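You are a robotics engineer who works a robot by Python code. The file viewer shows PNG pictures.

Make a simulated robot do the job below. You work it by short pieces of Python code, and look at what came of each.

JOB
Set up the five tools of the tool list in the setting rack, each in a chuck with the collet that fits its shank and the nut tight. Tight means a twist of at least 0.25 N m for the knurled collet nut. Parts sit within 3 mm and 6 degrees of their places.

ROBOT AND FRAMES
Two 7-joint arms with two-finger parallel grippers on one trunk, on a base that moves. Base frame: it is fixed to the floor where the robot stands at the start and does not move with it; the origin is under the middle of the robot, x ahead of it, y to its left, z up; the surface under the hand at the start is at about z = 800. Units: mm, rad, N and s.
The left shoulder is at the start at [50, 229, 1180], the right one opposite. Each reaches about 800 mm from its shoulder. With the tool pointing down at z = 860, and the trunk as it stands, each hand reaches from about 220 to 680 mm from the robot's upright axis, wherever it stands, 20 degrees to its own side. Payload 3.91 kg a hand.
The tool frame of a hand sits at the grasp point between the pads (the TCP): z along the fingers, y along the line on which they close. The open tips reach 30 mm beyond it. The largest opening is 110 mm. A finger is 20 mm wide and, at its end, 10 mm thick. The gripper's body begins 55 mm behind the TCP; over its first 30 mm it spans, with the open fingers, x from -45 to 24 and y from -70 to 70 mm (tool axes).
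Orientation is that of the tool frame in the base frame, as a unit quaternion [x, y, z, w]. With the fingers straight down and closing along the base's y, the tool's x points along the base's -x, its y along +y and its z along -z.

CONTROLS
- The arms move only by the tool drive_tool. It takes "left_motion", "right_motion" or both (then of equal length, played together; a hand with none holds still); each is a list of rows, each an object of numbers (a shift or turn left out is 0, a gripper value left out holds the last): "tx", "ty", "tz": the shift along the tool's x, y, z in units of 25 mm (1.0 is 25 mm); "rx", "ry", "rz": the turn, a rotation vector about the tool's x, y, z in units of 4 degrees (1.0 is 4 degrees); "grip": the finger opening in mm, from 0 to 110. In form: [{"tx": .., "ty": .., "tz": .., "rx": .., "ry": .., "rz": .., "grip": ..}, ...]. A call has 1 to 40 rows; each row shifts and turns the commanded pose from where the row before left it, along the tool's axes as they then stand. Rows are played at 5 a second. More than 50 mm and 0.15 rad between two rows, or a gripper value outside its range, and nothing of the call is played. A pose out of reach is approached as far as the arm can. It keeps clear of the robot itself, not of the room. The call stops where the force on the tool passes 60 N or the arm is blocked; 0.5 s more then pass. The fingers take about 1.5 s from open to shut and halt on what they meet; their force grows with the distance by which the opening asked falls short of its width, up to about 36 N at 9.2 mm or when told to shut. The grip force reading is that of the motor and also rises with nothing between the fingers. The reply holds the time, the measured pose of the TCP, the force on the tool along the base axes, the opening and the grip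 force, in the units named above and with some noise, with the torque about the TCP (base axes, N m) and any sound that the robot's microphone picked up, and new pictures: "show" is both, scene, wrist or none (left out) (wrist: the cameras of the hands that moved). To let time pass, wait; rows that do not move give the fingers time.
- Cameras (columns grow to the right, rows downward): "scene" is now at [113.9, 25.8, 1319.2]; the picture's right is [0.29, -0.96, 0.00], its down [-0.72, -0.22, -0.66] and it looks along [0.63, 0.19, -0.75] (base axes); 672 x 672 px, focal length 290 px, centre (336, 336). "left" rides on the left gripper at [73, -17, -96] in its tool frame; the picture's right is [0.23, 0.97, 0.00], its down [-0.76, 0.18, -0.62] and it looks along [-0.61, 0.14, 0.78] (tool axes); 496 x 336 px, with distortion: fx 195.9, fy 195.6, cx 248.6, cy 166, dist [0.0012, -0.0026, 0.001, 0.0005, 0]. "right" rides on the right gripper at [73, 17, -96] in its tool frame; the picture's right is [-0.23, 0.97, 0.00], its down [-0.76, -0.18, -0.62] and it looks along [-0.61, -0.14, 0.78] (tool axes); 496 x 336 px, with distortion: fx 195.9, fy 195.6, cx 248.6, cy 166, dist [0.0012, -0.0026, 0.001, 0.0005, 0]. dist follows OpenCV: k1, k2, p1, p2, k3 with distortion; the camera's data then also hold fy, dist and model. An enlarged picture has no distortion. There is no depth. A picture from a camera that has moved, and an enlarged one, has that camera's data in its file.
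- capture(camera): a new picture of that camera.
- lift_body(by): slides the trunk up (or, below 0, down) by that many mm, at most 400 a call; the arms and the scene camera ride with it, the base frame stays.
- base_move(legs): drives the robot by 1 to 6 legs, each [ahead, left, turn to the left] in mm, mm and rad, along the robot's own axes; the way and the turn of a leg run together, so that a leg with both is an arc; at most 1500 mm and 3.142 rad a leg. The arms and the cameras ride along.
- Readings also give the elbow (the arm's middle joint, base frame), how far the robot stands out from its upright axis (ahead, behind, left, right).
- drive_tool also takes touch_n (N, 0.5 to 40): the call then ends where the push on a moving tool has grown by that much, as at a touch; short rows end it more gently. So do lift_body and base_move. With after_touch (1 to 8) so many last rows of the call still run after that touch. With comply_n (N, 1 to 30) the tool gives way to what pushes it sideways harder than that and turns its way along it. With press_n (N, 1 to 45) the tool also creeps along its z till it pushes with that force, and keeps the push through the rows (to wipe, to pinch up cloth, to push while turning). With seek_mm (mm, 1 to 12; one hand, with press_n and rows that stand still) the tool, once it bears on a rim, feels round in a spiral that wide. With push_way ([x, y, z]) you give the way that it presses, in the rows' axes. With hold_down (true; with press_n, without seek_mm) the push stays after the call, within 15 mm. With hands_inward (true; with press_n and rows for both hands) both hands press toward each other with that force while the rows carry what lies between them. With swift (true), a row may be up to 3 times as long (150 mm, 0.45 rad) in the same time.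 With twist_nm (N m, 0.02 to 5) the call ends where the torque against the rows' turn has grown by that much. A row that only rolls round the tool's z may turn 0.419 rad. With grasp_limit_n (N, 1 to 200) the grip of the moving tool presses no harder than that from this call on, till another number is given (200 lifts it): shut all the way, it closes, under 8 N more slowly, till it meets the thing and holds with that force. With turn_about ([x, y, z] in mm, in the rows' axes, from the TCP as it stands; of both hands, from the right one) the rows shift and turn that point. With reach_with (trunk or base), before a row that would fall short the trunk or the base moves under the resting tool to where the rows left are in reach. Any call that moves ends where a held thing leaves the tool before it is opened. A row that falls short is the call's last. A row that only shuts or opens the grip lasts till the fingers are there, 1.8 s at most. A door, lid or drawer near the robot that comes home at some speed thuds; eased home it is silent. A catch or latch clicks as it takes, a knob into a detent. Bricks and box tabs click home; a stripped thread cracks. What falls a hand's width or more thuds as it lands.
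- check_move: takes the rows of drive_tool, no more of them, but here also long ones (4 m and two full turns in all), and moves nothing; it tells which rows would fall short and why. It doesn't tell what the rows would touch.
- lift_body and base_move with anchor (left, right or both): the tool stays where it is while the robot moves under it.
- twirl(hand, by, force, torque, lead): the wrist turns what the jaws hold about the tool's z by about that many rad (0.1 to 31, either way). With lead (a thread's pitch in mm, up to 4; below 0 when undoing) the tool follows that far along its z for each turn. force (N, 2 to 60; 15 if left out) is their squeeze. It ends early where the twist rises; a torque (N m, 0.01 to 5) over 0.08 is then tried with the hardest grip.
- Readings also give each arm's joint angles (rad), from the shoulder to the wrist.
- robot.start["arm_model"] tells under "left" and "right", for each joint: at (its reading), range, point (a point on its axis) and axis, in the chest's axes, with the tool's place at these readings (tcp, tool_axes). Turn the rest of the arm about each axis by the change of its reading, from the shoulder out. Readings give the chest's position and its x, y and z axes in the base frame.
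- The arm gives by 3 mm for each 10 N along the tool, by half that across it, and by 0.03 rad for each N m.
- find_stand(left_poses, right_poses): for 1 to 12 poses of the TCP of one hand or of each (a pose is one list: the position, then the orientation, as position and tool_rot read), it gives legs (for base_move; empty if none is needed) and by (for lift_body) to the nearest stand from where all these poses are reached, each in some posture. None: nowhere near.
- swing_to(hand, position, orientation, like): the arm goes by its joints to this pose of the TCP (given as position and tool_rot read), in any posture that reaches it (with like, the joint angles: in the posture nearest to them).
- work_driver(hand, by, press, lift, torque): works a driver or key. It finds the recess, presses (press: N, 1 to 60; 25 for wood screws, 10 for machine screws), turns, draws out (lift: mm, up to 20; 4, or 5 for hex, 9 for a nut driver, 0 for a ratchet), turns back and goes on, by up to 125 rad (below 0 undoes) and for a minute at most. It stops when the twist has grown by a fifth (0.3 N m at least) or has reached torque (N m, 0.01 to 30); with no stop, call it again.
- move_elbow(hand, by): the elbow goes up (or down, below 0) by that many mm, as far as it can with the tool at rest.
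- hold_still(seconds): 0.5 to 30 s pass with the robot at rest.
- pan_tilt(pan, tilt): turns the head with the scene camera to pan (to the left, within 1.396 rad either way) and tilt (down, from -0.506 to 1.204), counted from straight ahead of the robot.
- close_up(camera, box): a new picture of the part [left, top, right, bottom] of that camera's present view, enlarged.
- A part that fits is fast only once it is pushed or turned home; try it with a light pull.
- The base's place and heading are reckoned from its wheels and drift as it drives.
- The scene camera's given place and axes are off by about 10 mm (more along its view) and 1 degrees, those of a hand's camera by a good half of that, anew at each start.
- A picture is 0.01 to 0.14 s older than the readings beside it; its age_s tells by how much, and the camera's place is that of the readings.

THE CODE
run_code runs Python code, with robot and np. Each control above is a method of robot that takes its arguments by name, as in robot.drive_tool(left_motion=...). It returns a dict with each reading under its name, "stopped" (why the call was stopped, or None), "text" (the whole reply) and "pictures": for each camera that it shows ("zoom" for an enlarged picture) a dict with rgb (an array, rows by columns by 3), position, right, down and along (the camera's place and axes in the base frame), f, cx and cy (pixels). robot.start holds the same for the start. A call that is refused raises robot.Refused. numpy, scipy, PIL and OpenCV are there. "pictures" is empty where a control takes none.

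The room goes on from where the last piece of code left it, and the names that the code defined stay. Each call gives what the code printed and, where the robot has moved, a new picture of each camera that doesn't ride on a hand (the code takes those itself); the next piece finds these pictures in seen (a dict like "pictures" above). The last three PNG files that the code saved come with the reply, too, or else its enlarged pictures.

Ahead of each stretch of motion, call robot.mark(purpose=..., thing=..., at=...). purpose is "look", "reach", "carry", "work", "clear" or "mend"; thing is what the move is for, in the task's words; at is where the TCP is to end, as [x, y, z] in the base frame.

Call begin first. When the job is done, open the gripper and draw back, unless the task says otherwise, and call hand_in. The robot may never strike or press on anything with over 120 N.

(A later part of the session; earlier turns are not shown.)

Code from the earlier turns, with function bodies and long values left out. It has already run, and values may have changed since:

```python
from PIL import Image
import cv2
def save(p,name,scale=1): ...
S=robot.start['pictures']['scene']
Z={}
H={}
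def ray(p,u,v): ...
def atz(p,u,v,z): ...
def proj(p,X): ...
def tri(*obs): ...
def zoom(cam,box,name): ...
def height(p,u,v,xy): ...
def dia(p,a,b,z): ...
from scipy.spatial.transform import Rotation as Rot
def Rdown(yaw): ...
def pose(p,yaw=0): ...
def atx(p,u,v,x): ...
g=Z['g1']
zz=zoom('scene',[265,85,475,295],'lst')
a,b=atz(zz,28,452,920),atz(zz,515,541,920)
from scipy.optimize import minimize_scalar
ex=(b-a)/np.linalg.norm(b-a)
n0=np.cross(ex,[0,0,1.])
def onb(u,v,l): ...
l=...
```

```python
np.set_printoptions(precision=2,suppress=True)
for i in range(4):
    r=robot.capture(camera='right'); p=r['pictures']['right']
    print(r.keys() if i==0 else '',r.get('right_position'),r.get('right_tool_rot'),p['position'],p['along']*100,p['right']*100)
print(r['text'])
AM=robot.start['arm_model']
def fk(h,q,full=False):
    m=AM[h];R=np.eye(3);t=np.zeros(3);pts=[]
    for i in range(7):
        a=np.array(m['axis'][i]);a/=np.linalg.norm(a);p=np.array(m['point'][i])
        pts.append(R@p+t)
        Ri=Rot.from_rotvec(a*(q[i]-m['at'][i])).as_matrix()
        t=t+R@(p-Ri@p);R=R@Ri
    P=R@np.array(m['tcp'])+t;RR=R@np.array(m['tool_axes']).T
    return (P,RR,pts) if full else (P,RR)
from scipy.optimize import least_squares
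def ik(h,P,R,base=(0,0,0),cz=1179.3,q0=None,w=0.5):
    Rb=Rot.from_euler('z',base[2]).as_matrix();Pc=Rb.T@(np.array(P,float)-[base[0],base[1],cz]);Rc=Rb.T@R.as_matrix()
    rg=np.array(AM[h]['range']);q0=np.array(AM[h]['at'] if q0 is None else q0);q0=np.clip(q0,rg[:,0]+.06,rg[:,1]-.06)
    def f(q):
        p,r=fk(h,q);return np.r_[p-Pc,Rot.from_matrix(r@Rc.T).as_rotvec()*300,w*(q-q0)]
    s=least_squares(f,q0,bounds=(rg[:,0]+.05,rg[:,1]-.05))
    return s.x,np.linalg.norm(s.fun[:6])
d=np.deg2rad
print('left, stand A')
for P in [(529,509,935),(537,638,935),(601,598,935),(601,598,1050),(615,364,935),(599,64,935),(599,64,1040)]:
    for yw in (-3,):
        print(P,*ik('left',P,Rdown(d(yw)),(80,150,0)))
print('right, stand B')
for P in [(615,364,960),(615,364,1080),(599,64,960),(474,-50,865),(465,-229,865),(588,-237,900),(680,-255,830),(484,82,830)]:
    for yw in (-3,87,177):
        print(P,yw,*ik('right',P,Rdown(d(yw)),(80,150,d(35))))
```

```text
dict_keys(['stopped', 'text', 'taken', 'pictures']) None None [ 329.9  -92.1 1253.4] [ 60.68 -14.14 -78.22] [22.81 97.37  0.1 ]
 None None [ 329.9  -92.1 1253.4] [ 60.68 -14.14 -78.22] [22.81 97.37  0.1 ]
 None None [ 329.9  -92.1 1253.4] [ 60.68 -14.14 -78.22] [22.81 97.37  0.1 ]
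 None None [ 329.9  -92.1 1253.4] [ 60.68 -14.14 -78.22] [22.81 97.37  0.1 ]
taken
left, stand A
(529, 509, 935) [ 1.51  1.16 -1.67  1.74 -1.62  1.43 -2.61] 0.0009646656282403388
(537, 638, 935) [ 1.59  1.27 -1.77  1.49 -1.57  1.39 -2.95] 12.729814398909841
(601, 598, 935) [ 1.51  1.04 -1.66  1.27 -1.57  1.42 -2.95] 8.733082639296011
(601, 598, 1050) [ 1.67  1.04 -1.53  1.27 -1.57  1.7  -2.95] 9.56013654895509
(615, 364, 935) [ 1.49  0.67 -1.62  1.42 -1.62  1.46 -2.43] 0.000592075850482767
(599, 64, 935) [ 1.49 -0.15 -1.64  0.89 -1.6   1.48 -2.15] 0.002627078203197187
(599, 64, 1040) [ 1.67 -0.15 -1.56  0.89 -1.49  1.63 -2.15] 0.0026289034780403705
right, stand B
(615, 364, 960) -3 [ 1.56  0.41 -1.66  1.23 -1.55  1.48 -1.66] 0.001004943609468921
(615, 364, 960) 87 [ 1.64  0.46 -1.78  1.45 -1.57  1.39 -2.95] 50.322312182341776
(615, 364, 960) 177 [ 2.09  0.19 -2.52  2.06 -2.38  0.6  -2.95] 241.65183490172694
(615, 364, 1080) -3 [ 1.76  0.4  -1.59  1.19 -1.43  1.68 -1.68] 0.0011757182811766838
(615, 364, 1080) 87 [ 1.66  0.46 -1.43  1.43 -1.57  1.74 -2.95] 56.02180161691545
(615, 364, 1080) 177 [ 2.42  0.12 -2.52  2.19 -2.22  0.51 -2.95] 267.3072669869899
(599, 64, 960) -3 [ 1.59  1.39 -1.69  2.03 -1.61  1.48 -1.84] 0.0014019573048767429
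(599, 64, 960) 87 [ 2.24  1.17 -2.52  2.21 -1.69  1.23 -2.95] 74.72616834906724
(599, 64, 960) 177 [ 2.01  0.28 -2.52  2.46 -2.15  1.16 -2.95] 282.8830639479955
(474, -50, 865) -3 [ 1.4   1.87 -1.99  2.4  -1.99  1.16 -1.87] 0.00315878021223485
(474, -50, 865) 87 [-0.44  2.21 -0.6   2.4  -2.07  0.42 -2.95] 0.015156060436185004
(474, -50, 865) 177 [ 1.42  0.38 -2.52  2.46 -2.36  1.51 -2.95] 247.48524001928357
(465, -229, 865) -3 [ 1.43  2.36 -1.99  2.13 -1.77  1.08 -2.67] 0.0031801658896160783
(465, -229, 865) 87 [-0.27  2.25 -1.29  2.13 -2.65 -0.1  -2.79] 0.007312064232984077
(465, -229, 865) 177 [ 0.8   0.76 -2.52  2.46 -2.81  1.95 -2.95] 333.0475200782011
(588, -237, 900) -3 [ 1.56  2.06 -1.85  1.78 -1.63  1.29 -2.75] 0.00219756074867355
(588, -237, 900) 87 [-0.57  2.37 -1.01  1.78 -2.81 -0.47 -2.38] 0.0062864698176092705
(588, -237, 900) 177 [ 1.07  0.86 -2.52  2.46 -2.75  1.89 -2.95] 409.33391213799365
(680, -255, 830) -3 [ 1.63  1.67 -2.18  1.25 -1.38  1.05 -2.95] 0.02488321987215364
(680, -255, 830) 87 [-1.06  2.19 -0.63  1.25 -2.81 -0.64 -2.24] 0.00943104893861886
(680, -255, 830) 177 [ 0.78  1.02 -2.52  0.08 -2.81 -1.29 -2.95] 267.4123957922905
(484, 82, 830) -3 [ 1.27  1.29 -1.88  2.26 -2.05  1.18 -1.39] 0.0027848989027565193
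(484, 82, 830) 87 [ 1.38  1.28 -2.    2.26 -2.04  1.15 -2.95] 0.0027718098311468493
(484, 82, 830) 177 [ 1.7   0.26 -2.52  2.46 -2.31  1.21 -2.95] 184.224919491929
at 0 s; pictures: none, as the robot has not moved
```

```python
VIEWS=[]   # (cam, stand, picture)
STAND=0
VIEWS+= [('scene',0,S),('left',0,H['left']),('right',0,H['right'])]
last=robot.start
def show(r,keys=('position','force','ft_torque','finger_gap','gripper_force','joint angles'),hands=('left','right')):
    print('stopped:',r['stopped'],'clock',r.get('clock'),'chest',r.get('chest position'))
    for h in hands:
        if h+'_position' in r: print(' ',h,*[f"{k}={np.round(r[h+'_'+k],2).tolist()}" for k in keys if h+'_'+k in r])
robot.mark(purpose='reach',thing='chuck',at=[558,425,1151])
last=robot.base_move(legs=[[76,150,0]]); print(last['text']); STAND=1
for n in ['left','right','scene']:
    p=robot.capture(camera=n)['pictures'][n]; VIEWS.append((n,1,p)); H[n]=p
    if n!='scene': save(p,n+'.png',2)
    print(n,p['position'])
```

```text
clock: 2.2
left_position: [559.5, 419.2, 1149.9]
left_tool_rot: [0.0, 1.0, -0.001, 0.0]
left_force: [-0.2, -0.3, -0.3]
left_ft_torque: [-0.02, 0.01, -0.01]
left_finger_gap: 110.0
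left_gripper_force: 0.1
left_joint angles: [1.859, 0.859, -1.471, 1.555, -1.381, 1.888, -2.403]
left_elbow: [336.6, 598.2, 1245.4]
right_position: [478.9, 36.0, 1158.2]
right_tool_rot: [0.003, 1.0, 0.0, 0.0]
right_force: [-0.5, 0.1, 0.0]
right_ft_torque: [0.01, -0.01, 0.01]
right_finger_gap: 109.9
right_gripper_force: 0.1
right_joint angles: [1.89, 0.578, -1.415, 1.81, -1.223, 1.819, -1.841]
right_elbow: [380.5, -237.6, 1267.2]
trunk travel left (down, up): [-400.0, 103.0]
robot x, y, heading: [75.2, 145.3, -0.004]
stands out: [530.0, 295.0, 516.0, 443.0]
chest position: [76.8, 146.7, 1179.2]
chest axes: [[1.0, -0.0025, -0.0002], [0.0025, 1.0, -0.0002], [0.0002, 0.0002, 1.0]]
head pan, tilt: [0.295, 0.845]
left [ 485.6  401.6 1246.1]
right [ 406.8   53.2 1254.2]
scene [ 190.8  171.4 1319.2]
at 2 s; pictures: scene, left.png, right.png
```

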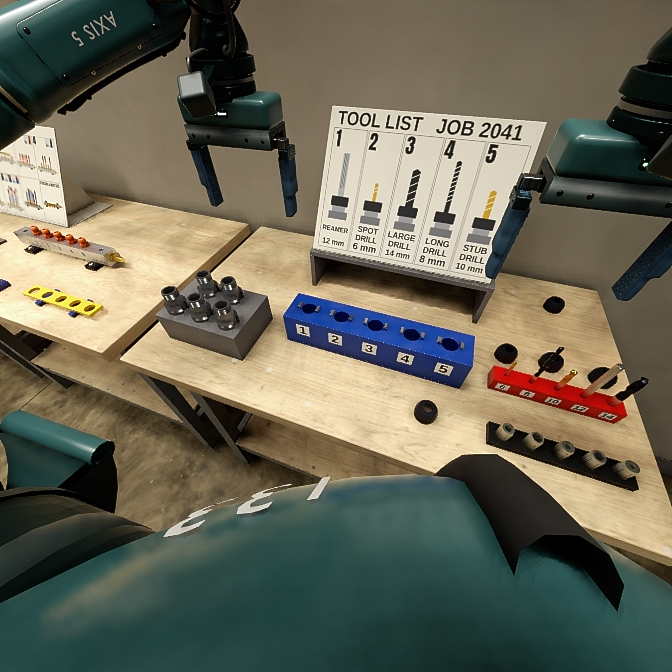

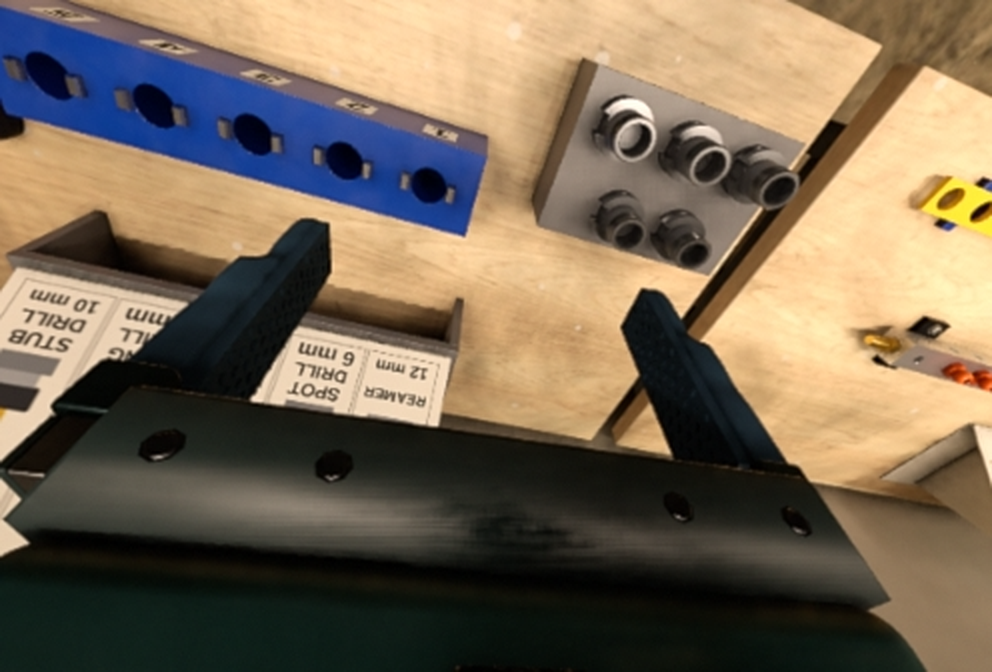

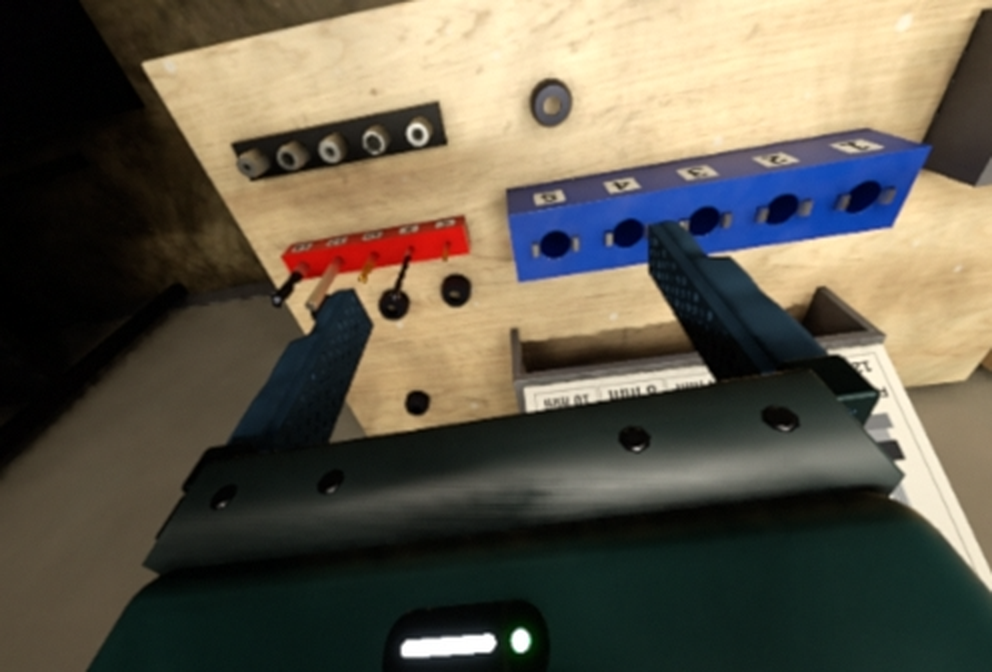

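```python
from scipy import ndimage as ndi
CAL={c:np.zeros(6) for c in ('left','right','scene')}
def cor(p,x=None):
    x=CAL[p['cam']] if x is None else x
    M=np.stack([p['right0'],p['down0'],p['along0']],1)
    M2=M@Rot.from_rotvec(x[3:]).as_matrix()
    q=dict(p);q['position']=p['pos0']+M@x[:3];q['right'],q['down'],q['along']=M2.T
    return q
def tag(p,cam,stand=None):
    p=dict(p);p['cam']=cam;p['stand']=STAND if stand is None else stand
    M=np.stack([p['right'],p['down'],p['along']],1);M=Rot.from_matrix(M).as_matrix()
    p['pos0']=np.array(p['position'],float);p['right0'],p['down0'],p['along0']=M.T
    return cor(p)
def cap(cam):
    H[cam]=tag(robot.capture(camera=cam)['pictures'][cam],cam);return H[cam]
def look(cam,X,size,name=None):
    p=cor(H[cam]);u,v=proj(p,X);zc=(np.array(X)-p['position'])@p['along']
    hh,ww=p['rgb'].shape[:2]
    if zc<=0 or not(0<u<ww and 0<v<hh): return None
    s=size*p['f']/zc*np.sqrt(1+((u-p['cx'])**2+(v-p['cy'])**2)/p['f']**2)
    h=min(max(s,hh/7),hh-1);w=min(h*ww/hh,ww-1)
    l=np.clip(u-w/2,0,ww-w);t=np.clip(v-h/2,0,hh-h)
    z=tag(robot.close_up(camera=cam,box=[int(l),int(t),int(l+w),int(t+h)])['pictures']['zoom'],cam)
    if name: Z[name]=z
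    return z
def samp(p,X,ch=None):
    uv=proj(p,X).astype(np.float32)-0.5
    im=p['rgb'].astype(np.float32)
    sh=uv.shape[:-1];uv=uv.reshape(-1,sh[-1],2)
    return cv2.remap(im,uv[...,0],uv[...,1],cv2.INTER_LINEAR,borderMode=cv2.BORDER_REPLICATE).reshape(*sh,3)
def ortho(p,C,half,n=300):
    g=(np.arange(n)+.5)/n*2*half-half
    X=np.stack([C[0]-g[:,None]+0*g[None],C[1]-g[None]+0*g[:,None],np.full((n,n),C[2])],-1)
    return samp(p,X)   # up = +x, left = +y
def fitc(p,C,r,search=7,pol=0,w=1.2,fixr=False,gam=0.5):
    C=np.array(C,float);half=r+search+4;res=0.15;n=int(2*half/res)
    im=(ortho(p,C,half,n)/255)**gam;res=2*half/n
    gx=ndi.gaussian_filter(im,(2,2,0),order=(1,0,0));gy=ndi.gaussian_filter(im,(2,2,0),order=(0,1,0))
    a=np.linspace(0,2*np.pi,96,endpoint=False);ca,sa=np.cos(a),np.sin(a)
    def G(i,j):
        ii=np.stack([i,j]);o=[ndi.map_coordinates(gx[...,k],ii,order=1)*ca+ndi.map_coordinates(gy[...,k],ii,order=1)*sa for k in range(3)]
        o=np.stack(o,-1)
        return np.linalg.norm(o,axis=-1) if pol==0 else np.maximum(pol*o.sum(-1),0)
    s=np.arange(-search,search+.01,.4)/res;c0=(n-1)/2
    I,J=np.meshgrid(s,s,indexing='ij')
    sc=np.sqrt(G(c0+I[...,None]+r/res*ca,c0+J[...,None]+r/res*sa)).mean(-1)
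    k=np.unravel_index(sc.argmax(),sc.shape);x=np.array([c0+I[k],c0+J[k],r/res])
    for ww in (w,w*.6):
        rr=x[2]+np.arange(-ww,ww+.01,.03)/res
        g=G(x[0]+rr[:,None]*ca,x[1]+rr[:,None]*sa);m=g.argmax(0);wt=np.sqrt(g.max(0));wt=np.minimum(wt/np.median(wt+1e-9),1.2)
        pi,pj=x[0]+rr[m]*ca,x[1]+rr[m]*sa
        f=lambda y:np.r_[wt*(np.hypot(pi-y[0],pj-y[1])-y[2]),(y[2]-r/res)*(5 if fixr else 0.01)]
        so=least_squares(f,x,loss='cauchy',f_scale=1.0);x=so.x
    e=np.median(np.abs(so.fun[:-1]))*res
    X=np.array([C[0]-(x[0]-c0)*res,C[1]-(x[1]-c0)*res,C[2]])
    return X,x[2]*res,e
def tile(p,X,r,half=None,n=220,txt=''):
    half=half or r*1.9
    im=np.ascontiguousarray(((ortho(p,X,half,n)/255)**0.65*255).astype(np.uint8))
    for a in np.linspace(0,2*np.pi,24,endpoint=False):
        cv2.circle(im,(int(round(n/2-.5+r/half*n/2*np.cos(a))),int(round(n/2-.5+r/half*n/2*np.sin(a)))),1,(0,255,0),-1)
    cv2.putText(im,txt,(3,14),0,.45,(255,255,0),1);return im
def sheet(ts,name,cols=5):
    ts=list(ts)
    while len(ts)%cols: ts.append(np.zeros_like(ts[0]))
    Image.fromarray(np.vstack([np.hstack(ts[i:i+cols]) for i in range(0,len(ts),cols)])).save(name)
PT={'h1':[615.5,364.1,884],'h2':[611.5,289.3,884],'h3':[607.5,214.9,884],'h4':[603.2,139.7,884],'h5':[599,64.5,884],
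    'k1':[528.7,509.4,935],'k3':[532.2,572.6,935],'k5':[536.8,638.1,935],'k2':[598.2,536,935],'k4':[601.1,598.1,935]}
PT={k:np.array(v,float) for k,v in PT.items()}
RAD={'h':16.2,'k':11.6}
OBS=[]  # name, picture, uv
def meas(cam,names,search=8,add=True,ts=None,pol=None):
    out={}
    for nm in names:
        r=RAD[nm[0]];z=look(cam,PT[nm],2*r+2*search+20)
        if z is None: continue
        X,rr,e=fitc(z,PT[nm],r,search,pol=(0 if pol is None else pol))
        out[nm]=(X,rr,e,z);print(cam,nm,X,'d',(X-PT[nm])[:2],'r %.2f e %.2f'%(rr,e))
        if ts is not None: ts.append(tile(z,X,rr,txt=cam+' '+nm))
    return out
ts=[];M={}
for c in ('left','scene','right'):
    cap(c)
    M[c]=meas(c,['h1','h2','h3','h4','h5'],ts=ts,search=12)
    if c!='right': M[c].update(meas(c,['k1','k2','k3','k4','k5'],ts=ts,search=12))
sheet(ts,'s.png')
```

```text
left h1 [614.38 366.66 884.  ] d [-1.12  2.56] r 16.18 e 0.06
left h2 [609.61 292.42 884.  ] d [-1.89  3.12] r 16.22 e 0.07
left h3 [604.91 217.77 884.  ] d [-2.59  2.87] r 16.21 e 0.07
left h4 [600.12 142.98 884.  ] d [-3.08  3.28] r 16.24 e 0.08
left h5 [595.37  68.03 884.  ] d [-3.63  3.53] r 16.25 e 0.09
left k1 [529.56 515.11 935.  ] d [0.86 5.71] r 11.81 e 0.04
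left k2 [599.93 542.58 935.  ] d [1.73 6.58] r 11.75 e 0.03
left k3 [533.7  578.34 935.  ] d [1.5  5.74] r 11.74 e 0.04
left k4 [603.82 605.64 935.  ] d [2.72 7.54] r 11.63 e 0.07
left k5 [537.89 641.36 935.  ] d [1.09 3.26] r 11.69 e 0.04
scene h1 [619.97 361.75 884.  ] d [ 4.47 -2.35] r 16.21 e 0.07
scene h2 [615.79 287.28 884.  ] d [ 4.29 -2.02] r 16.24 e 0.07
scene h3 [611.61 212.72 884.  ] d [ 4.11 -2.18] r 16.27 e 0.06
scene h4 [607.41 138.03 884.  ] d [ 4.21 -1.67] r 16.29 e 0.06
scene h5 [603.16  63.29 884.  ] d [ 4.16 -1.21] r 16.31 e 0.06
scene k1 [530.22 508.1  935.  ] d [ 1.52 -1.3 ] r 11.75 e 0.10
scene k2 [601.19 536.69 935.  ] d [2.99 0.69] r 11.64 e 0.13
scene k3 [533.78 571.77 935.  ] d [ 1.58 -0.83] r 11.70 e 0.09
scene k4 [604.91 600.48 935.  ] d [3.81 2.38] r 11.73 e 0.10
scene k5 [537.41 635.39 935.  ] d [ 0.61 -2.71] r 11.66 e 0.11
right h1 [613.98 358.13 884.  ] d [-1.52 -5.97] r 15.63 e 0.16
right h2 [609.39 286.27 884.  ] d [-2.11 -3.03] r 15.65 e 0.10
right h3 [604.86 214.14 884.  ] d [-2.64 -0.76] r 15.64 e 0.09
right h4 [600.37 141.63 884.  ] d [-2.83  1.93] r 15.76 e 0.08
right h5 [595.69  68.89 884.  ] d [-3.31  4.39] r 15.80 e 0.06
at 2 s; pictures: s.png
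```

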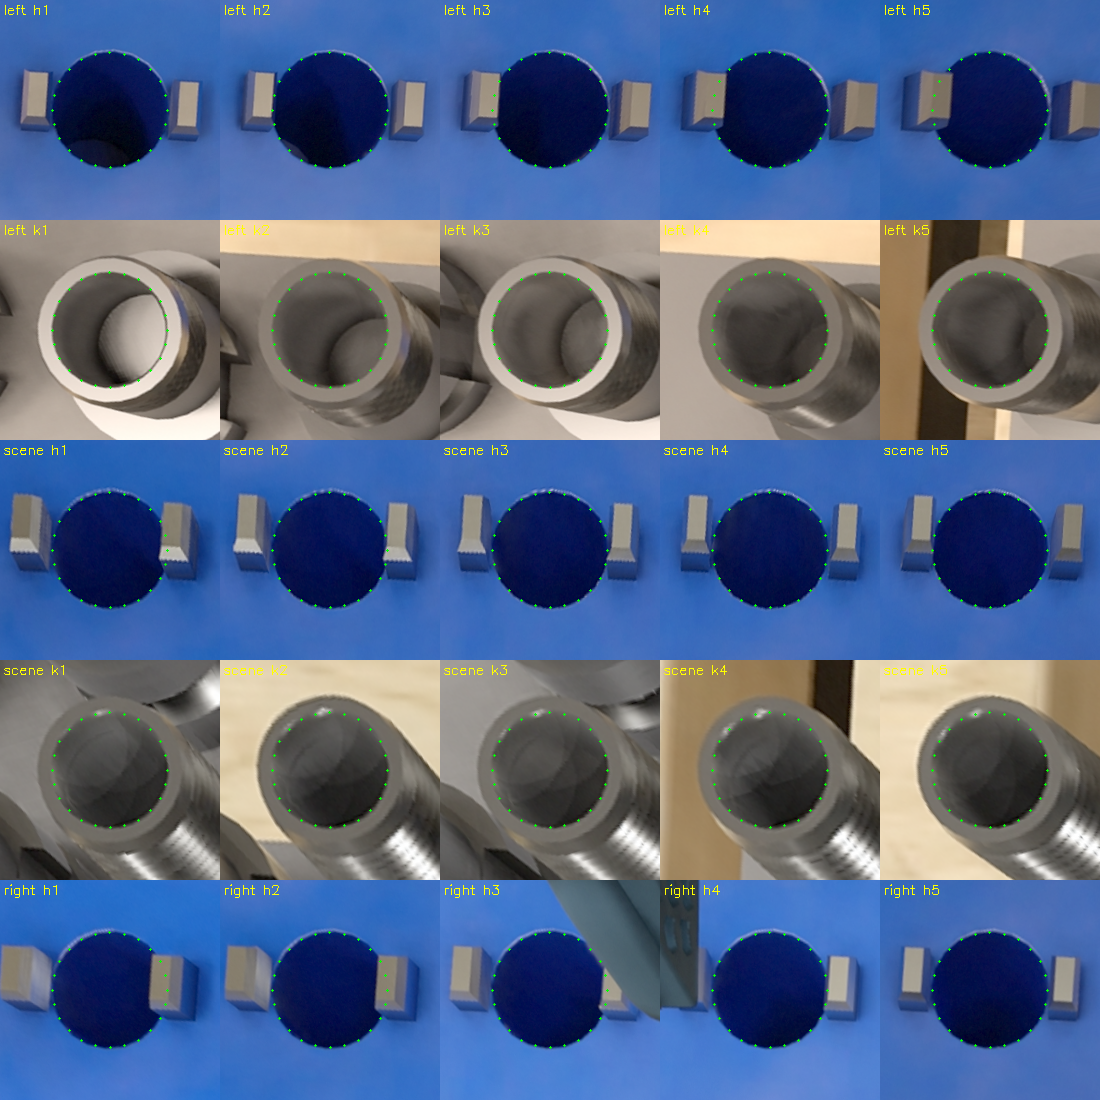

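```python
VID=0
def keep(out,skip=()):
    global VID
    VID+=1
    for nm,(X,rr,e,z) in out.items():
        if nm in skip: continue
        q={k:v for k,v in z.items() if k!='rgb'}
        OBS.append(dict(n=nm,p=q,uv=proj(z,X),view=VID))
for c in M: keep(M[c])
ts=[]
for c in ('left','scene'):
    for nm in ['k1','k2','k3','k4','k5']:
        X=M[c][nm][0].copy();X[2]=902
        z=look(c,X,80);ts.append(tile(z,X,23,half=36,n=300,txt=c+nm))
sheet(ts,'s.png')
```

```text
at 2 s; pictures: s.png
```

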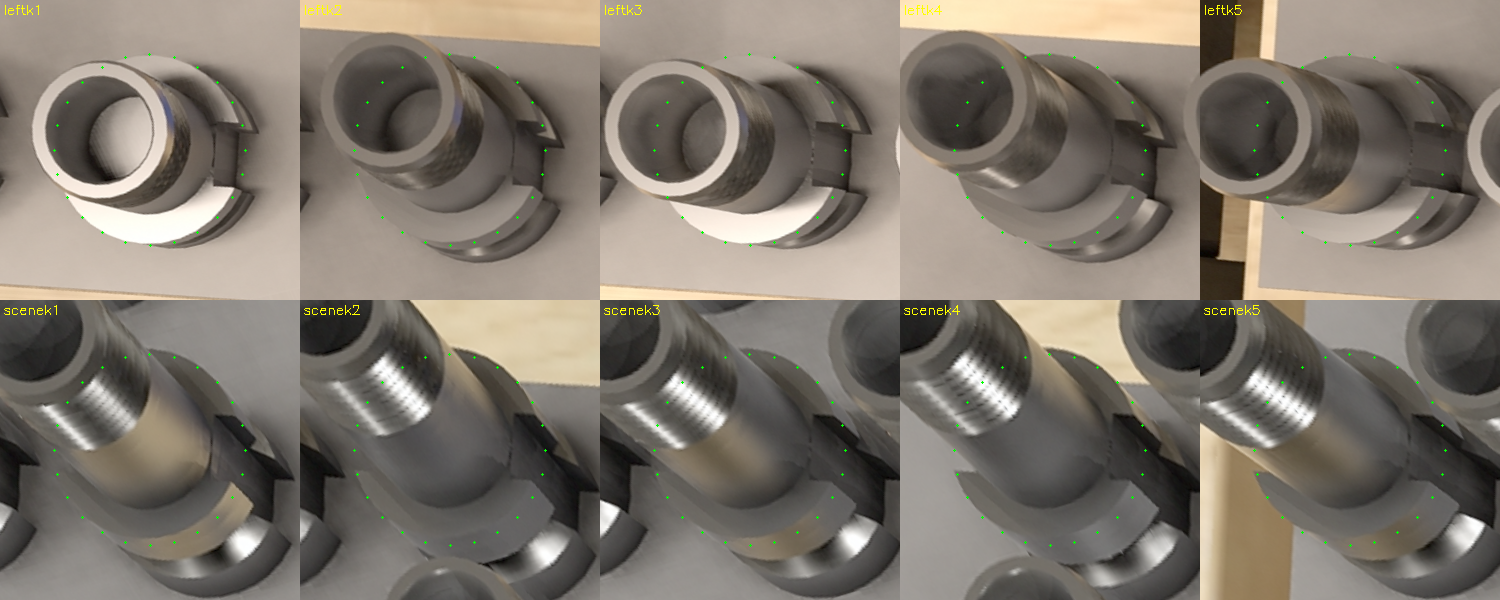

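```python
from scipy.spatial.transform import Slerp
CMD={}
for h in ('left','right'):
    p=H[h]; R0=Rot.from_quat(last[h+'_tool_rot'])
MOUNT={}
for h,sg in (('left',-1),('right',1)):
    # nominal camera mount in the tool frame, from the two stands' readings
    Rs=[];
    for rd,(c,st,p) in zip([robot.start,last],[v for v in VIEWS if v[0]==h]):
        Rt=Rot.from_quat(rd[h+'_tool_rot']);Mc=Rot.from_matrix(np.stack([p['right'],p['down'],p['along']],1))
        Rs.append(Rt.inv()*Mc);print(h,Rt.inv().apply(p['position']-np.array(rd[h+'_position'])),(Rt.inv()*Mc).as_matrix().T.ravel()*100)
    MOUNT[h]=(np.array([73,17*sg,-96.]),Rot.concatenate(Rs).mean())
def tcp_of(p):
    t,Rm=MOUNT[p['cam']];Rc=Rot.from_matrix(np.stack([p['right0'],p['down0'],p['along0']],1));Rt=Rc*Rm.inv()
    return p['pos0']-Rt.apply(t),Rt
def now(h):
    return tcp_of(cap(h))
def plan(start,wps,vmax=40,wmax=0.13,acc=0.35,blend=35,n=None,vend=None):
    # wps: (pos, Rot or None, grip or None)
    P=[np.array(start[0],float)];Rr=[start[1]];G=[start[2]]
    for p,r,g in wps:
        P.append(np.array(p,float));Rr.append(Rr[-1] if r is None else r);G.append(G[-1] if g is None else g)
    K=len(P)-1;u=np.linspace(0,K,200*K+1);P=np.array(P)
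    X=np.stack([np.interp(u,range(K+1),P[:,i]) for i in range(3)],1)
    for k in range(1,K):
        la,lb=np.linalg.norm(P[k]-P[k-1]),np.linalg.norm(P[k+1]-P[k])
        if min(la,lb)<1: continue
        b=blend[k-1] if hasattr(blend,'__len__') else blend
        fa,fb=min(b/la,.5),min(b/lb,.5)
        if b<=0: continue
        A=P[k]+(P[k-1]-P[k])*fa;B=P[k]+(P[k+1]-P[k])*fb
        m=(u>=k-fa)&(u<=k+fb);t=np.interp(u[m],[k-fa,k,k+fb],[0,.5,1])[:,None]
        X[m]=(1-t)**2*A+2*t*(1-t)*P[k]+t**2*B
    sl=Slerp(range(K+1),Rot.concatenate(Rr));RR=sl(u)
    ds=np.maximum(np.linalg.norm(np.diff(X,axis=0),axis=1)/vmax,(RR[:-1].inv()*RR[1:]).magnitude()/wmax)+1e-9
    s=np.r_[0,np.cumsum(ds)];L=s[-1]
    v=np.minimum(1,np.sqrt(2*acc*np.minimum(s,L-s)+.003))
    t=np.r_[0,np.cumsum(ds/((v[1:]+v[:-1])/2))]
    N=n or max(1,int(np.ceil(t[-1])))
    uu=np.interp(np.linspace(0,t[-1],N+1),t,u)
    Xs=np.stack([np.interp(uu,u,X[:,i]) for i in range(3)],1);Rs=sl(np.clip(uu,0,K));Gs=np.interp(uu,range(K+1),G)
    return rows_of(Xs,Rs,Gs if any(w[2] is not None for w in wps) else None)
def rows_of(Xs,Rs,Gs=None):
    rows=[]
    for i in range(len(Xs)-1):
        t=Rs[i].inv().apply(Xs[i+1]-Xs[i])/25;w=np.rad2deg((Rs[i].inv()*Rs[i+1]).as_rotvec())/4
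        row=dict(zip(['tx','ty','tz','rx','ry','rz'],[round(float(x),5) for x in np.r_[t,w]]))
        if Gs is not None: row['grip']=round(float(Gs[i+1]),1)
        rows.append(row)
    return rows
GRIP={'left':110,'right':110}
def drive(h,rows,**kw):
    global last
    last=robot.drive_tool(**{h+'_motion':rows},**kw)
    for r in rows:
        if 'grip' in r: GRIP[h]=r['grip']
    show(last,hands=(h,))
    ex=[l for l in last['text'].split('\n') if not l.startswith(('left_','right_','clock','trunk travel','robot x','stands out','chest ','head pan'))]
    if ex: print('  ',ex)
    return last
def go(h,wps,check=True,pk={},**kw):
    P,R=now(h);rows=plan((P,R,GRIP[h]),wps,**pk)
    if check:
        c=robot.check_move(**{h+'_motion':rows})['text']
        if 'every row is in reach' not in c: print(c);raise RuntimeError('reach')
    drive(h,rows,**kw)
    P,R=now(h);print('   now',P,'yaw/tilt',np.rad2deg((R*Rdown(0).inv()).as_rotvec()),len(rows),'rows')
    return last
YL=d(40);YR=d(-93.6)
sl_=(*now('left'),110);sr_=(*now('right'),110);print(sl_[0],sr_[0])
wl=[((530,512,1005),Rdown(YL),50)];wr=[((478,-60,1040),Rdown(YR),60)]
n=max(len(plan(sl_,wl)),len(plan(sr_,wr)))
rl,rr=plan(sl_,wl,n=n),plan(sr_,wr,n=n)
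print(n,robot.check_move(left_motion=rl,right_motion=rr)['text'])
```

```text
left [ 72.2  -19.19 -94.96] [ 22.87  97.35  -0.33 -76.11  17.67 -62.41 -60.7   14.53  78.13]
left [ 73.9  -17.79 -96.16] [ 22.51  97.43  -0.15 -76.28  17.53 -62.24 -60.62  14.12  78.27]
right [ 72.36  15.41 -94.3 ] [-22.42  97.45  -0.1  -76.21 -17.6  -62.3  -60.74 -13.89  78.22]
right [ 72.2   16.77 -96.  ] [-22.66  97.4    0.08 -76.22 -17.68 -62.28 -60.65 -14.17  78.24]
[ 558.55  418.16 1149.98] [ 479.64   35.6  1158.19]
16 every row is in reach
at 2 s; pictures: scene
```

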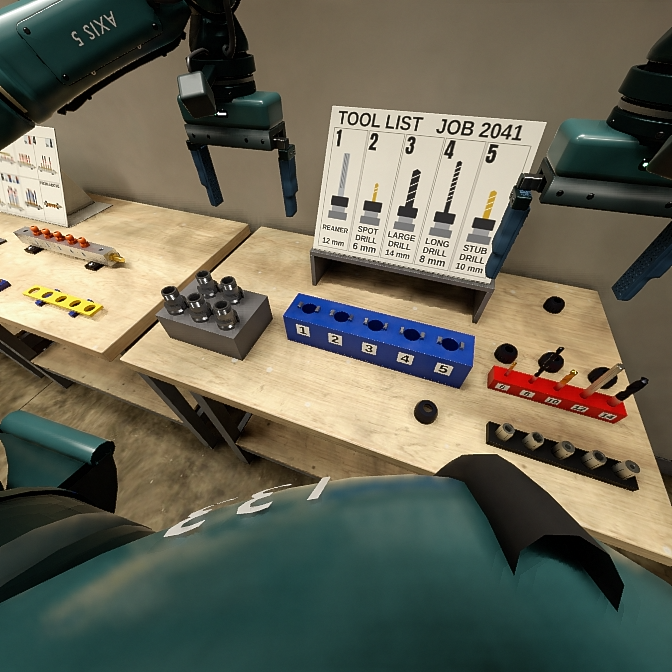

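```python
for h,sg in (('left',-1),('right',1)):
    al=np.array([-0.6068,-0.1413*sg,0.7822]);al/=np.linalg.norm(al);ri=np.array([-0.2268*sg,0.9739,0]);ri-=al*(ri@al);ri/=np.linalg.norm(ri)
    MOUNT[h]=(np.array([73,17*sg,-96.]),Rot.from_matrix(np.stack([ri,np.cross(al,ri),al],1)))
sl_=(*now('left'),110);sr_=(*now('right'),110)
wl=[((530,512,1005),Rdown(YL),50)];wr=[((466,-150,1010),Rdown(YR),60)]
n=max(len(plan(sl_,wl)),len(plan(sr_,wr)))
rl,rr=plan(sl_,wl,n=n),plan(sr_,wr,n=n)
c=robot.check_move(left_motion=rl,right_motion=rr)['text'];print(c)
assert 'every row' in c
robot.mark(purpose='reach',thing='chuck',at=[530,512,1005])
last=robot.drive_tool(left_motion=rl,right_motion=rr);show(last);GRIP.update(left=50,right=60)
RD=[]
def logrd(hs=('left','right')):
    for h in hs:
        P,R=now(h);RD.append((h,R.inv().apply(np.array(last[h+'_position'])-P),(R.inv()*Rot.from_quat(last[h+'_tool_rot'])).as_rotvec()))
        print(h,P,np.rad2deg((R*Rdown(0).inv()).as_rotvec()),'reading-cam',RD[-1][1],np.rad2deg(RD[-1][2]))
logrd()
save(H['left'],'left.png',2);save(H['right'],'right.png',2)
ts=[];M['left']=meas('left',['k1','k2','k3','k4','k5','h1','h2'],ts=ts,search=10);sheet(ts,'s.png')
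```

```text
every row is in reach
stopped: None clock 5.9 chest [77.7, 145.7, 1181.7]
  left position=[530.7, 513.6, 1006.5] force=[-0.9, 0.5, 0.1] ft_torque=[0.04, -0.01, -0.01] finger_gap=50.0 gripper_force=0.1 joint angles=[1.65, 1.18, -1.62, 1.73, -1.54, 1.58, -1.89]
  right position=[464.6, -148.9, 1008.4] force=[0.2, -0.2, 0.2] ft_torque=[-0.01, 0.01, 0.01] finger_gap=60.1 gripper_force=0.1 joint angles=[1.72, 1.2, -1.68, 2.07, -1.51, 1.57, -0.64]
left [ 529.68  511.   1005.01] [ 0.03 -0.18 39.88] reading-cam [-2.46  1.34 -1.48] [0.01 0.07 0.11]
right [ 466.62 -150.24 1009.02] [  0.08   0.01 -93.76] reading-cam [ 1.2  -2.1   0.62] [-0.04 -0.13  0.12]
left k1 [530.23 516.07 935.  ] d [1.53 6.67] r 11.56 e 0.04
left k2 [599.38 543.47 935.  ] d [1.18 7.47] r 11.55 e 0.09
left k3 [537.1  576.31 935.  ] d [4.9  3.71] r 11.63 e 0.27
left k4 [603.   605.43 935.  ] d [1.9  7.33] r 11.46 e 0.08
left k5 [528.62 647.18 935.  ] d [-8.18  9.08] r 11.51 e 0.35
left h1 [616.06 368.53 884.  ] d [0.56 4.43] r 16.09 e 0.06
at 6 s; pictures: scene, left.png, right.png, s.png
```

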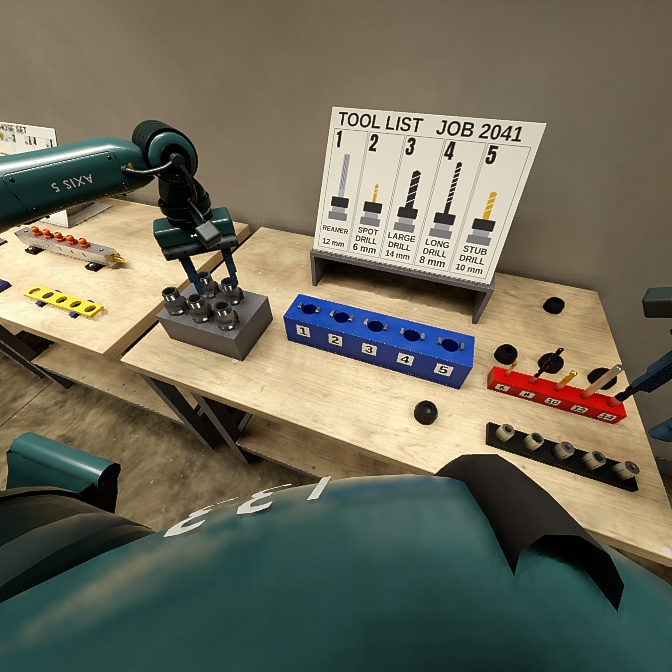

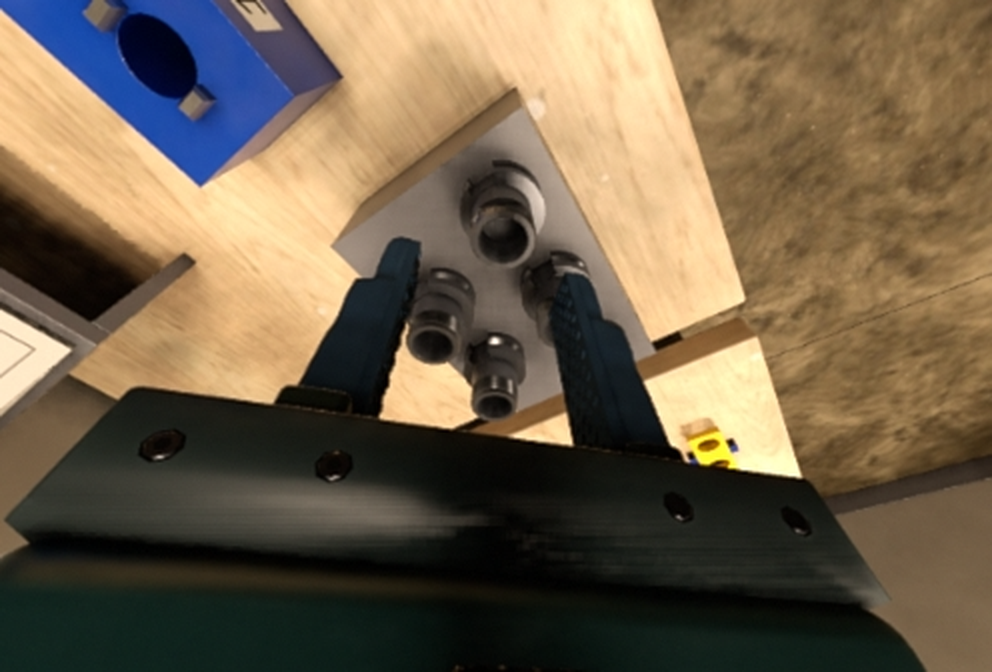

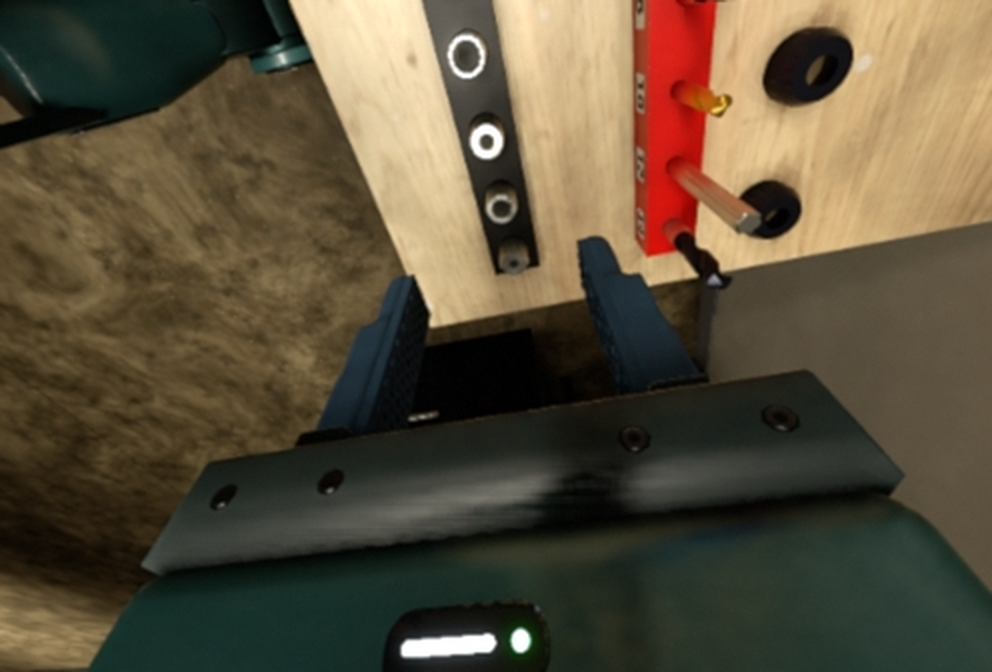

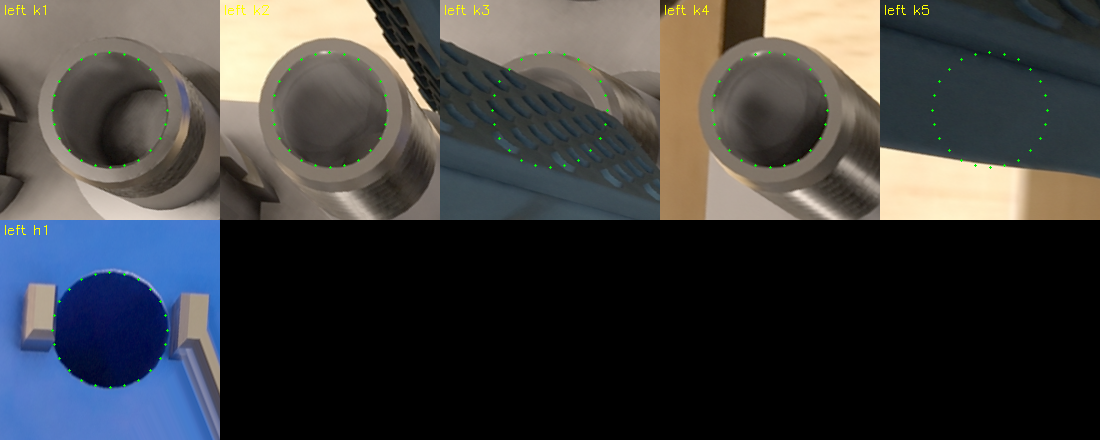

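```python
keep(M['left'],skip=('k3','k5'))
def tipviews(h,gap,name):
    P,R=tcp_of(H[h]);ims=[]
    for s in (-1,1):
        z=look(h,P+R.apply([0,s*(gap/2+3),22]),42,name+str(s))
        im=np.ascontiguousarray(((z['rgb']/255)**0.6*255).astype(np.uint8));im=cv2.resize(im,None,fx=1.5,fy=1.5,interpolation=cv2.INTER_CUBIC)
        pts=[[10,s*gap/2,0],[10,s*gap/2,30],[-10,s*gap/2,30],[-10,s*gap/2,0]]
        uv=proj(z,P+R.apply(pts))*1.5
        cv2.polylines(im,[np.int32(uv)],False,(0,255,0),1)
        uv=proj(z,P+R.apply([[10,s*gap/2,30],[10,s*(gap/2+10),30],[10,s*(gap/2+10),15]]))*1.5
        cv2.polylines(im,[np.int32(uv)],False,(255,0,0),1)
        ims.append(im)
    Image.fromarray(np.hstack(ims)).save(name+'.png')
tipviews('left',50,'tl');tipviews('right',60,'tr')
```

```text
at 6 s; pictures: tl.png, tr.png
```

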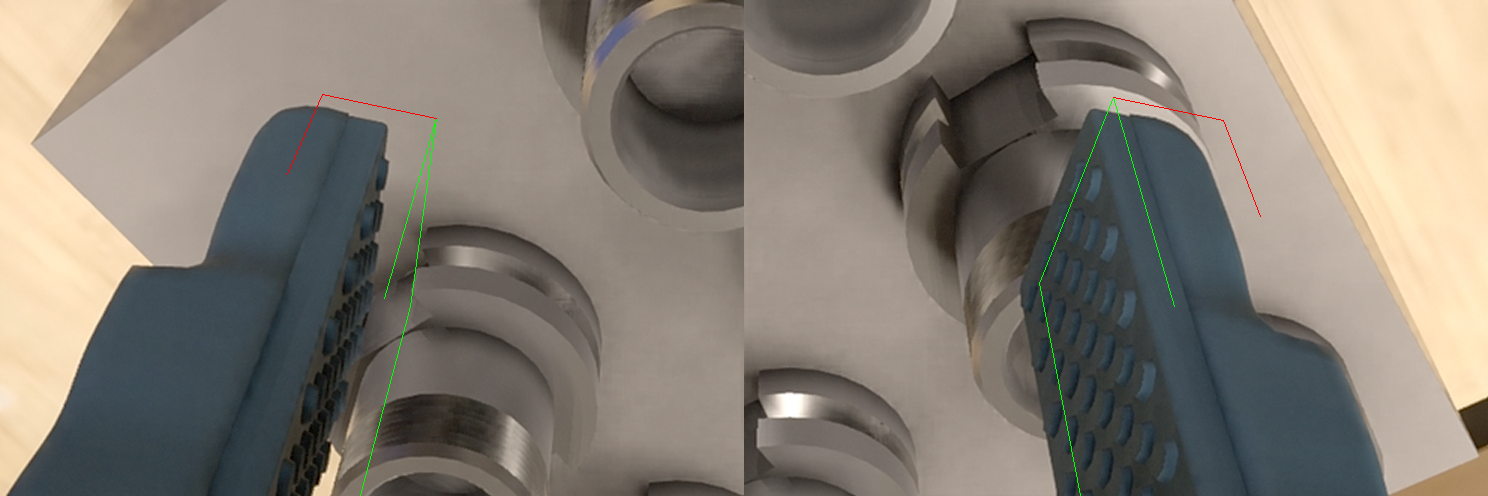

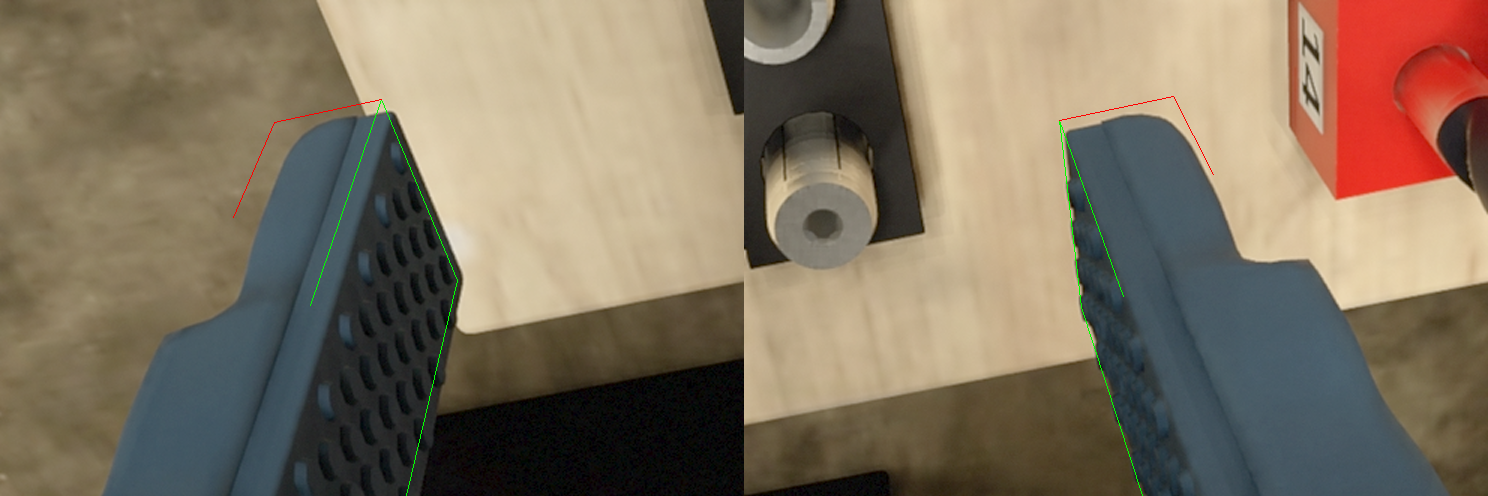

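```python
TIP=[]
def tipobs(z,h,gap,s,e,u,v,sig):
    q={k:v_ for k,v_ in z.items() if k!='rgb'};TIP.append(dict(p=q,h=h,gap=gap,s=s,e=e,uv=np.array([u,v],float),sig=sig))
tipobs(Z['tl-1'],'left',50,-1,1,387/1.5,125/1.5,.3);tipobs(Z['tl1'],'left',50,1,1,347/1.5,110/1.5,.3);tipobs(Z['tl1'],'left',50,1,-1,279/1.5,283/1.5,.5)
tipobs(Z['tr-1'],'right',60,-1,1,394/1.5,112/1.5,.3);tipobs(Z['tr-1'],'right',60,-1,-1,463/1.5,277/1.5,.5);tipobs(Z['tr1'],'right',60,1,1,320/1.5,131/1.5,.3);tipobs(Z['tr1'],'right',60,1,-1,337/1.5,315/1.5,.7)
for n,c in (('Lchk','left'),('Lrack','left'),('Rtools','right'),('rack','scene'),('chk','scene'),('col','scene'),('tools','scene'),('nut','scene')): Z[n]=tag(Z[n],c,0)
tipobs(Z['Lrack'],'left',110,-1,1,170,157,.6);tipobs(Z['Lrack'],'left',110,-1,-1,172,207,.8);tipobs(Z['Lchk'],'left',110,1,1,85,192,.6);tipobs(Z['Lchk'],'left',110,1,-1,53,252,.6)
tipobs(Z['Rtools'],'right',110,-1,1,64,214,.6);tipobs(Z['Rtools'],'right',110,-1,-1,88,260,.6);tipobs(Z['Rtools'],'right',110,1,1,436,131,.6);tipobs(Z['Rtools'],'right',110,1,-1,437,193,.8)
for i,(x,y) in enumerate([(474.6,-50),(472.6,-94.5),(470,-139.5),(468,-184.5),(465.6,-229)]): PT['c%d'%i]=np.array([x,y,846.])
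RAD['c']=9.7;RAD['n']=8.5
PT['n0']=np.array([483.6,82.5,831]);
for i,uv in enumerate([(178,198),(341,227),(526,275)]): PT['n%d'%(i+1)]=atz(Z['tools'],*uv,831)
cap('scene');PT['n4']=atz(H['scene'],555,301,831)
ts=[]
def measz(z,names,search=8):
    out={}
    for nm in names:
        X,rr,e=fitc(z,PT[nm],RAD[nm[0]],search);out[nm]=(X,rr,e,z);print(z['cam'],nm,X,'r %.2f e %.2f'%(rr,e));ts.append(tile(z,X,rr,n=150,txt=z['cam']+nm))
    return out
o1=measz(Z['Lchk'],['k1','k2','k3','k4','k5'],12);o1.update(measz(Z['Lrack'],['h1','h2','h3','h5'],12))
o2=measz(Z['chk'],['k1','k2','k3','k4','k5']);o2.update(measz(Z['rack'],['h1','h2','h3','h4','h5']));o2.update(measz(Z['col'],['c0','c1','c2','c3','c4'],4))
t2=[]
o3=meas('scene',['c0','c1','c2','c3','c4'],ts=t2,search=8)
o4=meas('right',['c1','c2','c3','c4'],ts=t2,search=12)
sheet(ts,'s.png',8);sheet(t2,'s2.png')
```

```text
left k1 [528.1  511.51 935.  ] r 11.53 e 0.06
left k2 [598.22 539.18 935.  ] r 11.38 e 0.11
left k3 [531.95 574.52 935.  ] r 11.49 e 0.08
left k4 [602.04 602.16 935.  ] r 11.38 e 0.16
left k5 [535.89 637.32 935.  ] r 11.29 e 0.15
left h1 [614.4  365.82 884.  ] r 15.53 e 0.18
left h2 [610.03 291.75 884.  ] r 15.60 e 0.16
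left h3 [605.55 217.56 884.  ] r 15.74 e 0.15
left h5 [596.47  68.61 884.  ] r 15.72 e 0.15
scene k1 [527.55 506.09 935.  ] r 11.76 e 0.11
scene k2 [598.65 535.03 935.  ] r 11.73 e 0.13
scene k3 [530.96 569.78 935.  ] r 11.73 e 0.12
scene k4 [602.11 598.79 935.  ] r 11.76 e 0.12
scene k5 [534.4  633.41 935.  ] r 11.72 e 0.10
scene h1 [618.34 361.48 884.  ] r 16.01 e 0.17
scene h2 [614.37 287.02 884.  ] r 16.12 e 0.14
scene h3 [610.35 212.44 884.  ] r 16.11 e 0.14
scene h4 [606.39 137.81 884.  ] r 16.16 e 0.11
scene h5 [602.29  63.09 884.  ] r 16.20 e 0.09
scene c0 [475.26 -49.68 846.  ] r 9.70 e 0.05
scene c1 [472.79 -94.47 846.  ] r 9.71 e 0.03
scene c2 [ 470.71 -139.85  846.  ] r 9.75 e 0.03
scene c3 [ 467.88 -184.12  846.  ] r 9.74 e 0.03
scene c4 [ 465.42 -228.98  846.  ] r 9.72 e 0.03
scene c0 [475.82 -49.18 846.  ] d [1.22 0.82] r 9.74 e 0.03
scene c1 [473.22 -94.03 846.  ] d [0.62 0.47] r 9.76 e 0.03
scene c2 [ 470.98 -139.49  846.  ] d [0.98 0.01] r 9.76 e 0.03
scene c3 [ 468.02 -183.77  846.  ] d [0.02 0.73] r 9.77 e 0.03
scene c4 [ 465.44 -228.68  846.  ] d [-0.16  0.32] r 9.74 e 0.03
right c1 [468.03 -88.08 846.  ] d [-4.57  6.42] r 9.61 e 0.03
right c2 [ 465.47 -132.01  846.  ] d [-4.53  7.49] r 9.56 e 0.04
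right c3 [ 462.21 -174.74  846.  ] d [-5.79  9.76] r 9.52 e 0.04
right c4 [ 459.33 -217.96  846.  ] d [-6.27 11.04] r 9.41 e 0.05
at 6 s; pictures: s.png, s2.png
```

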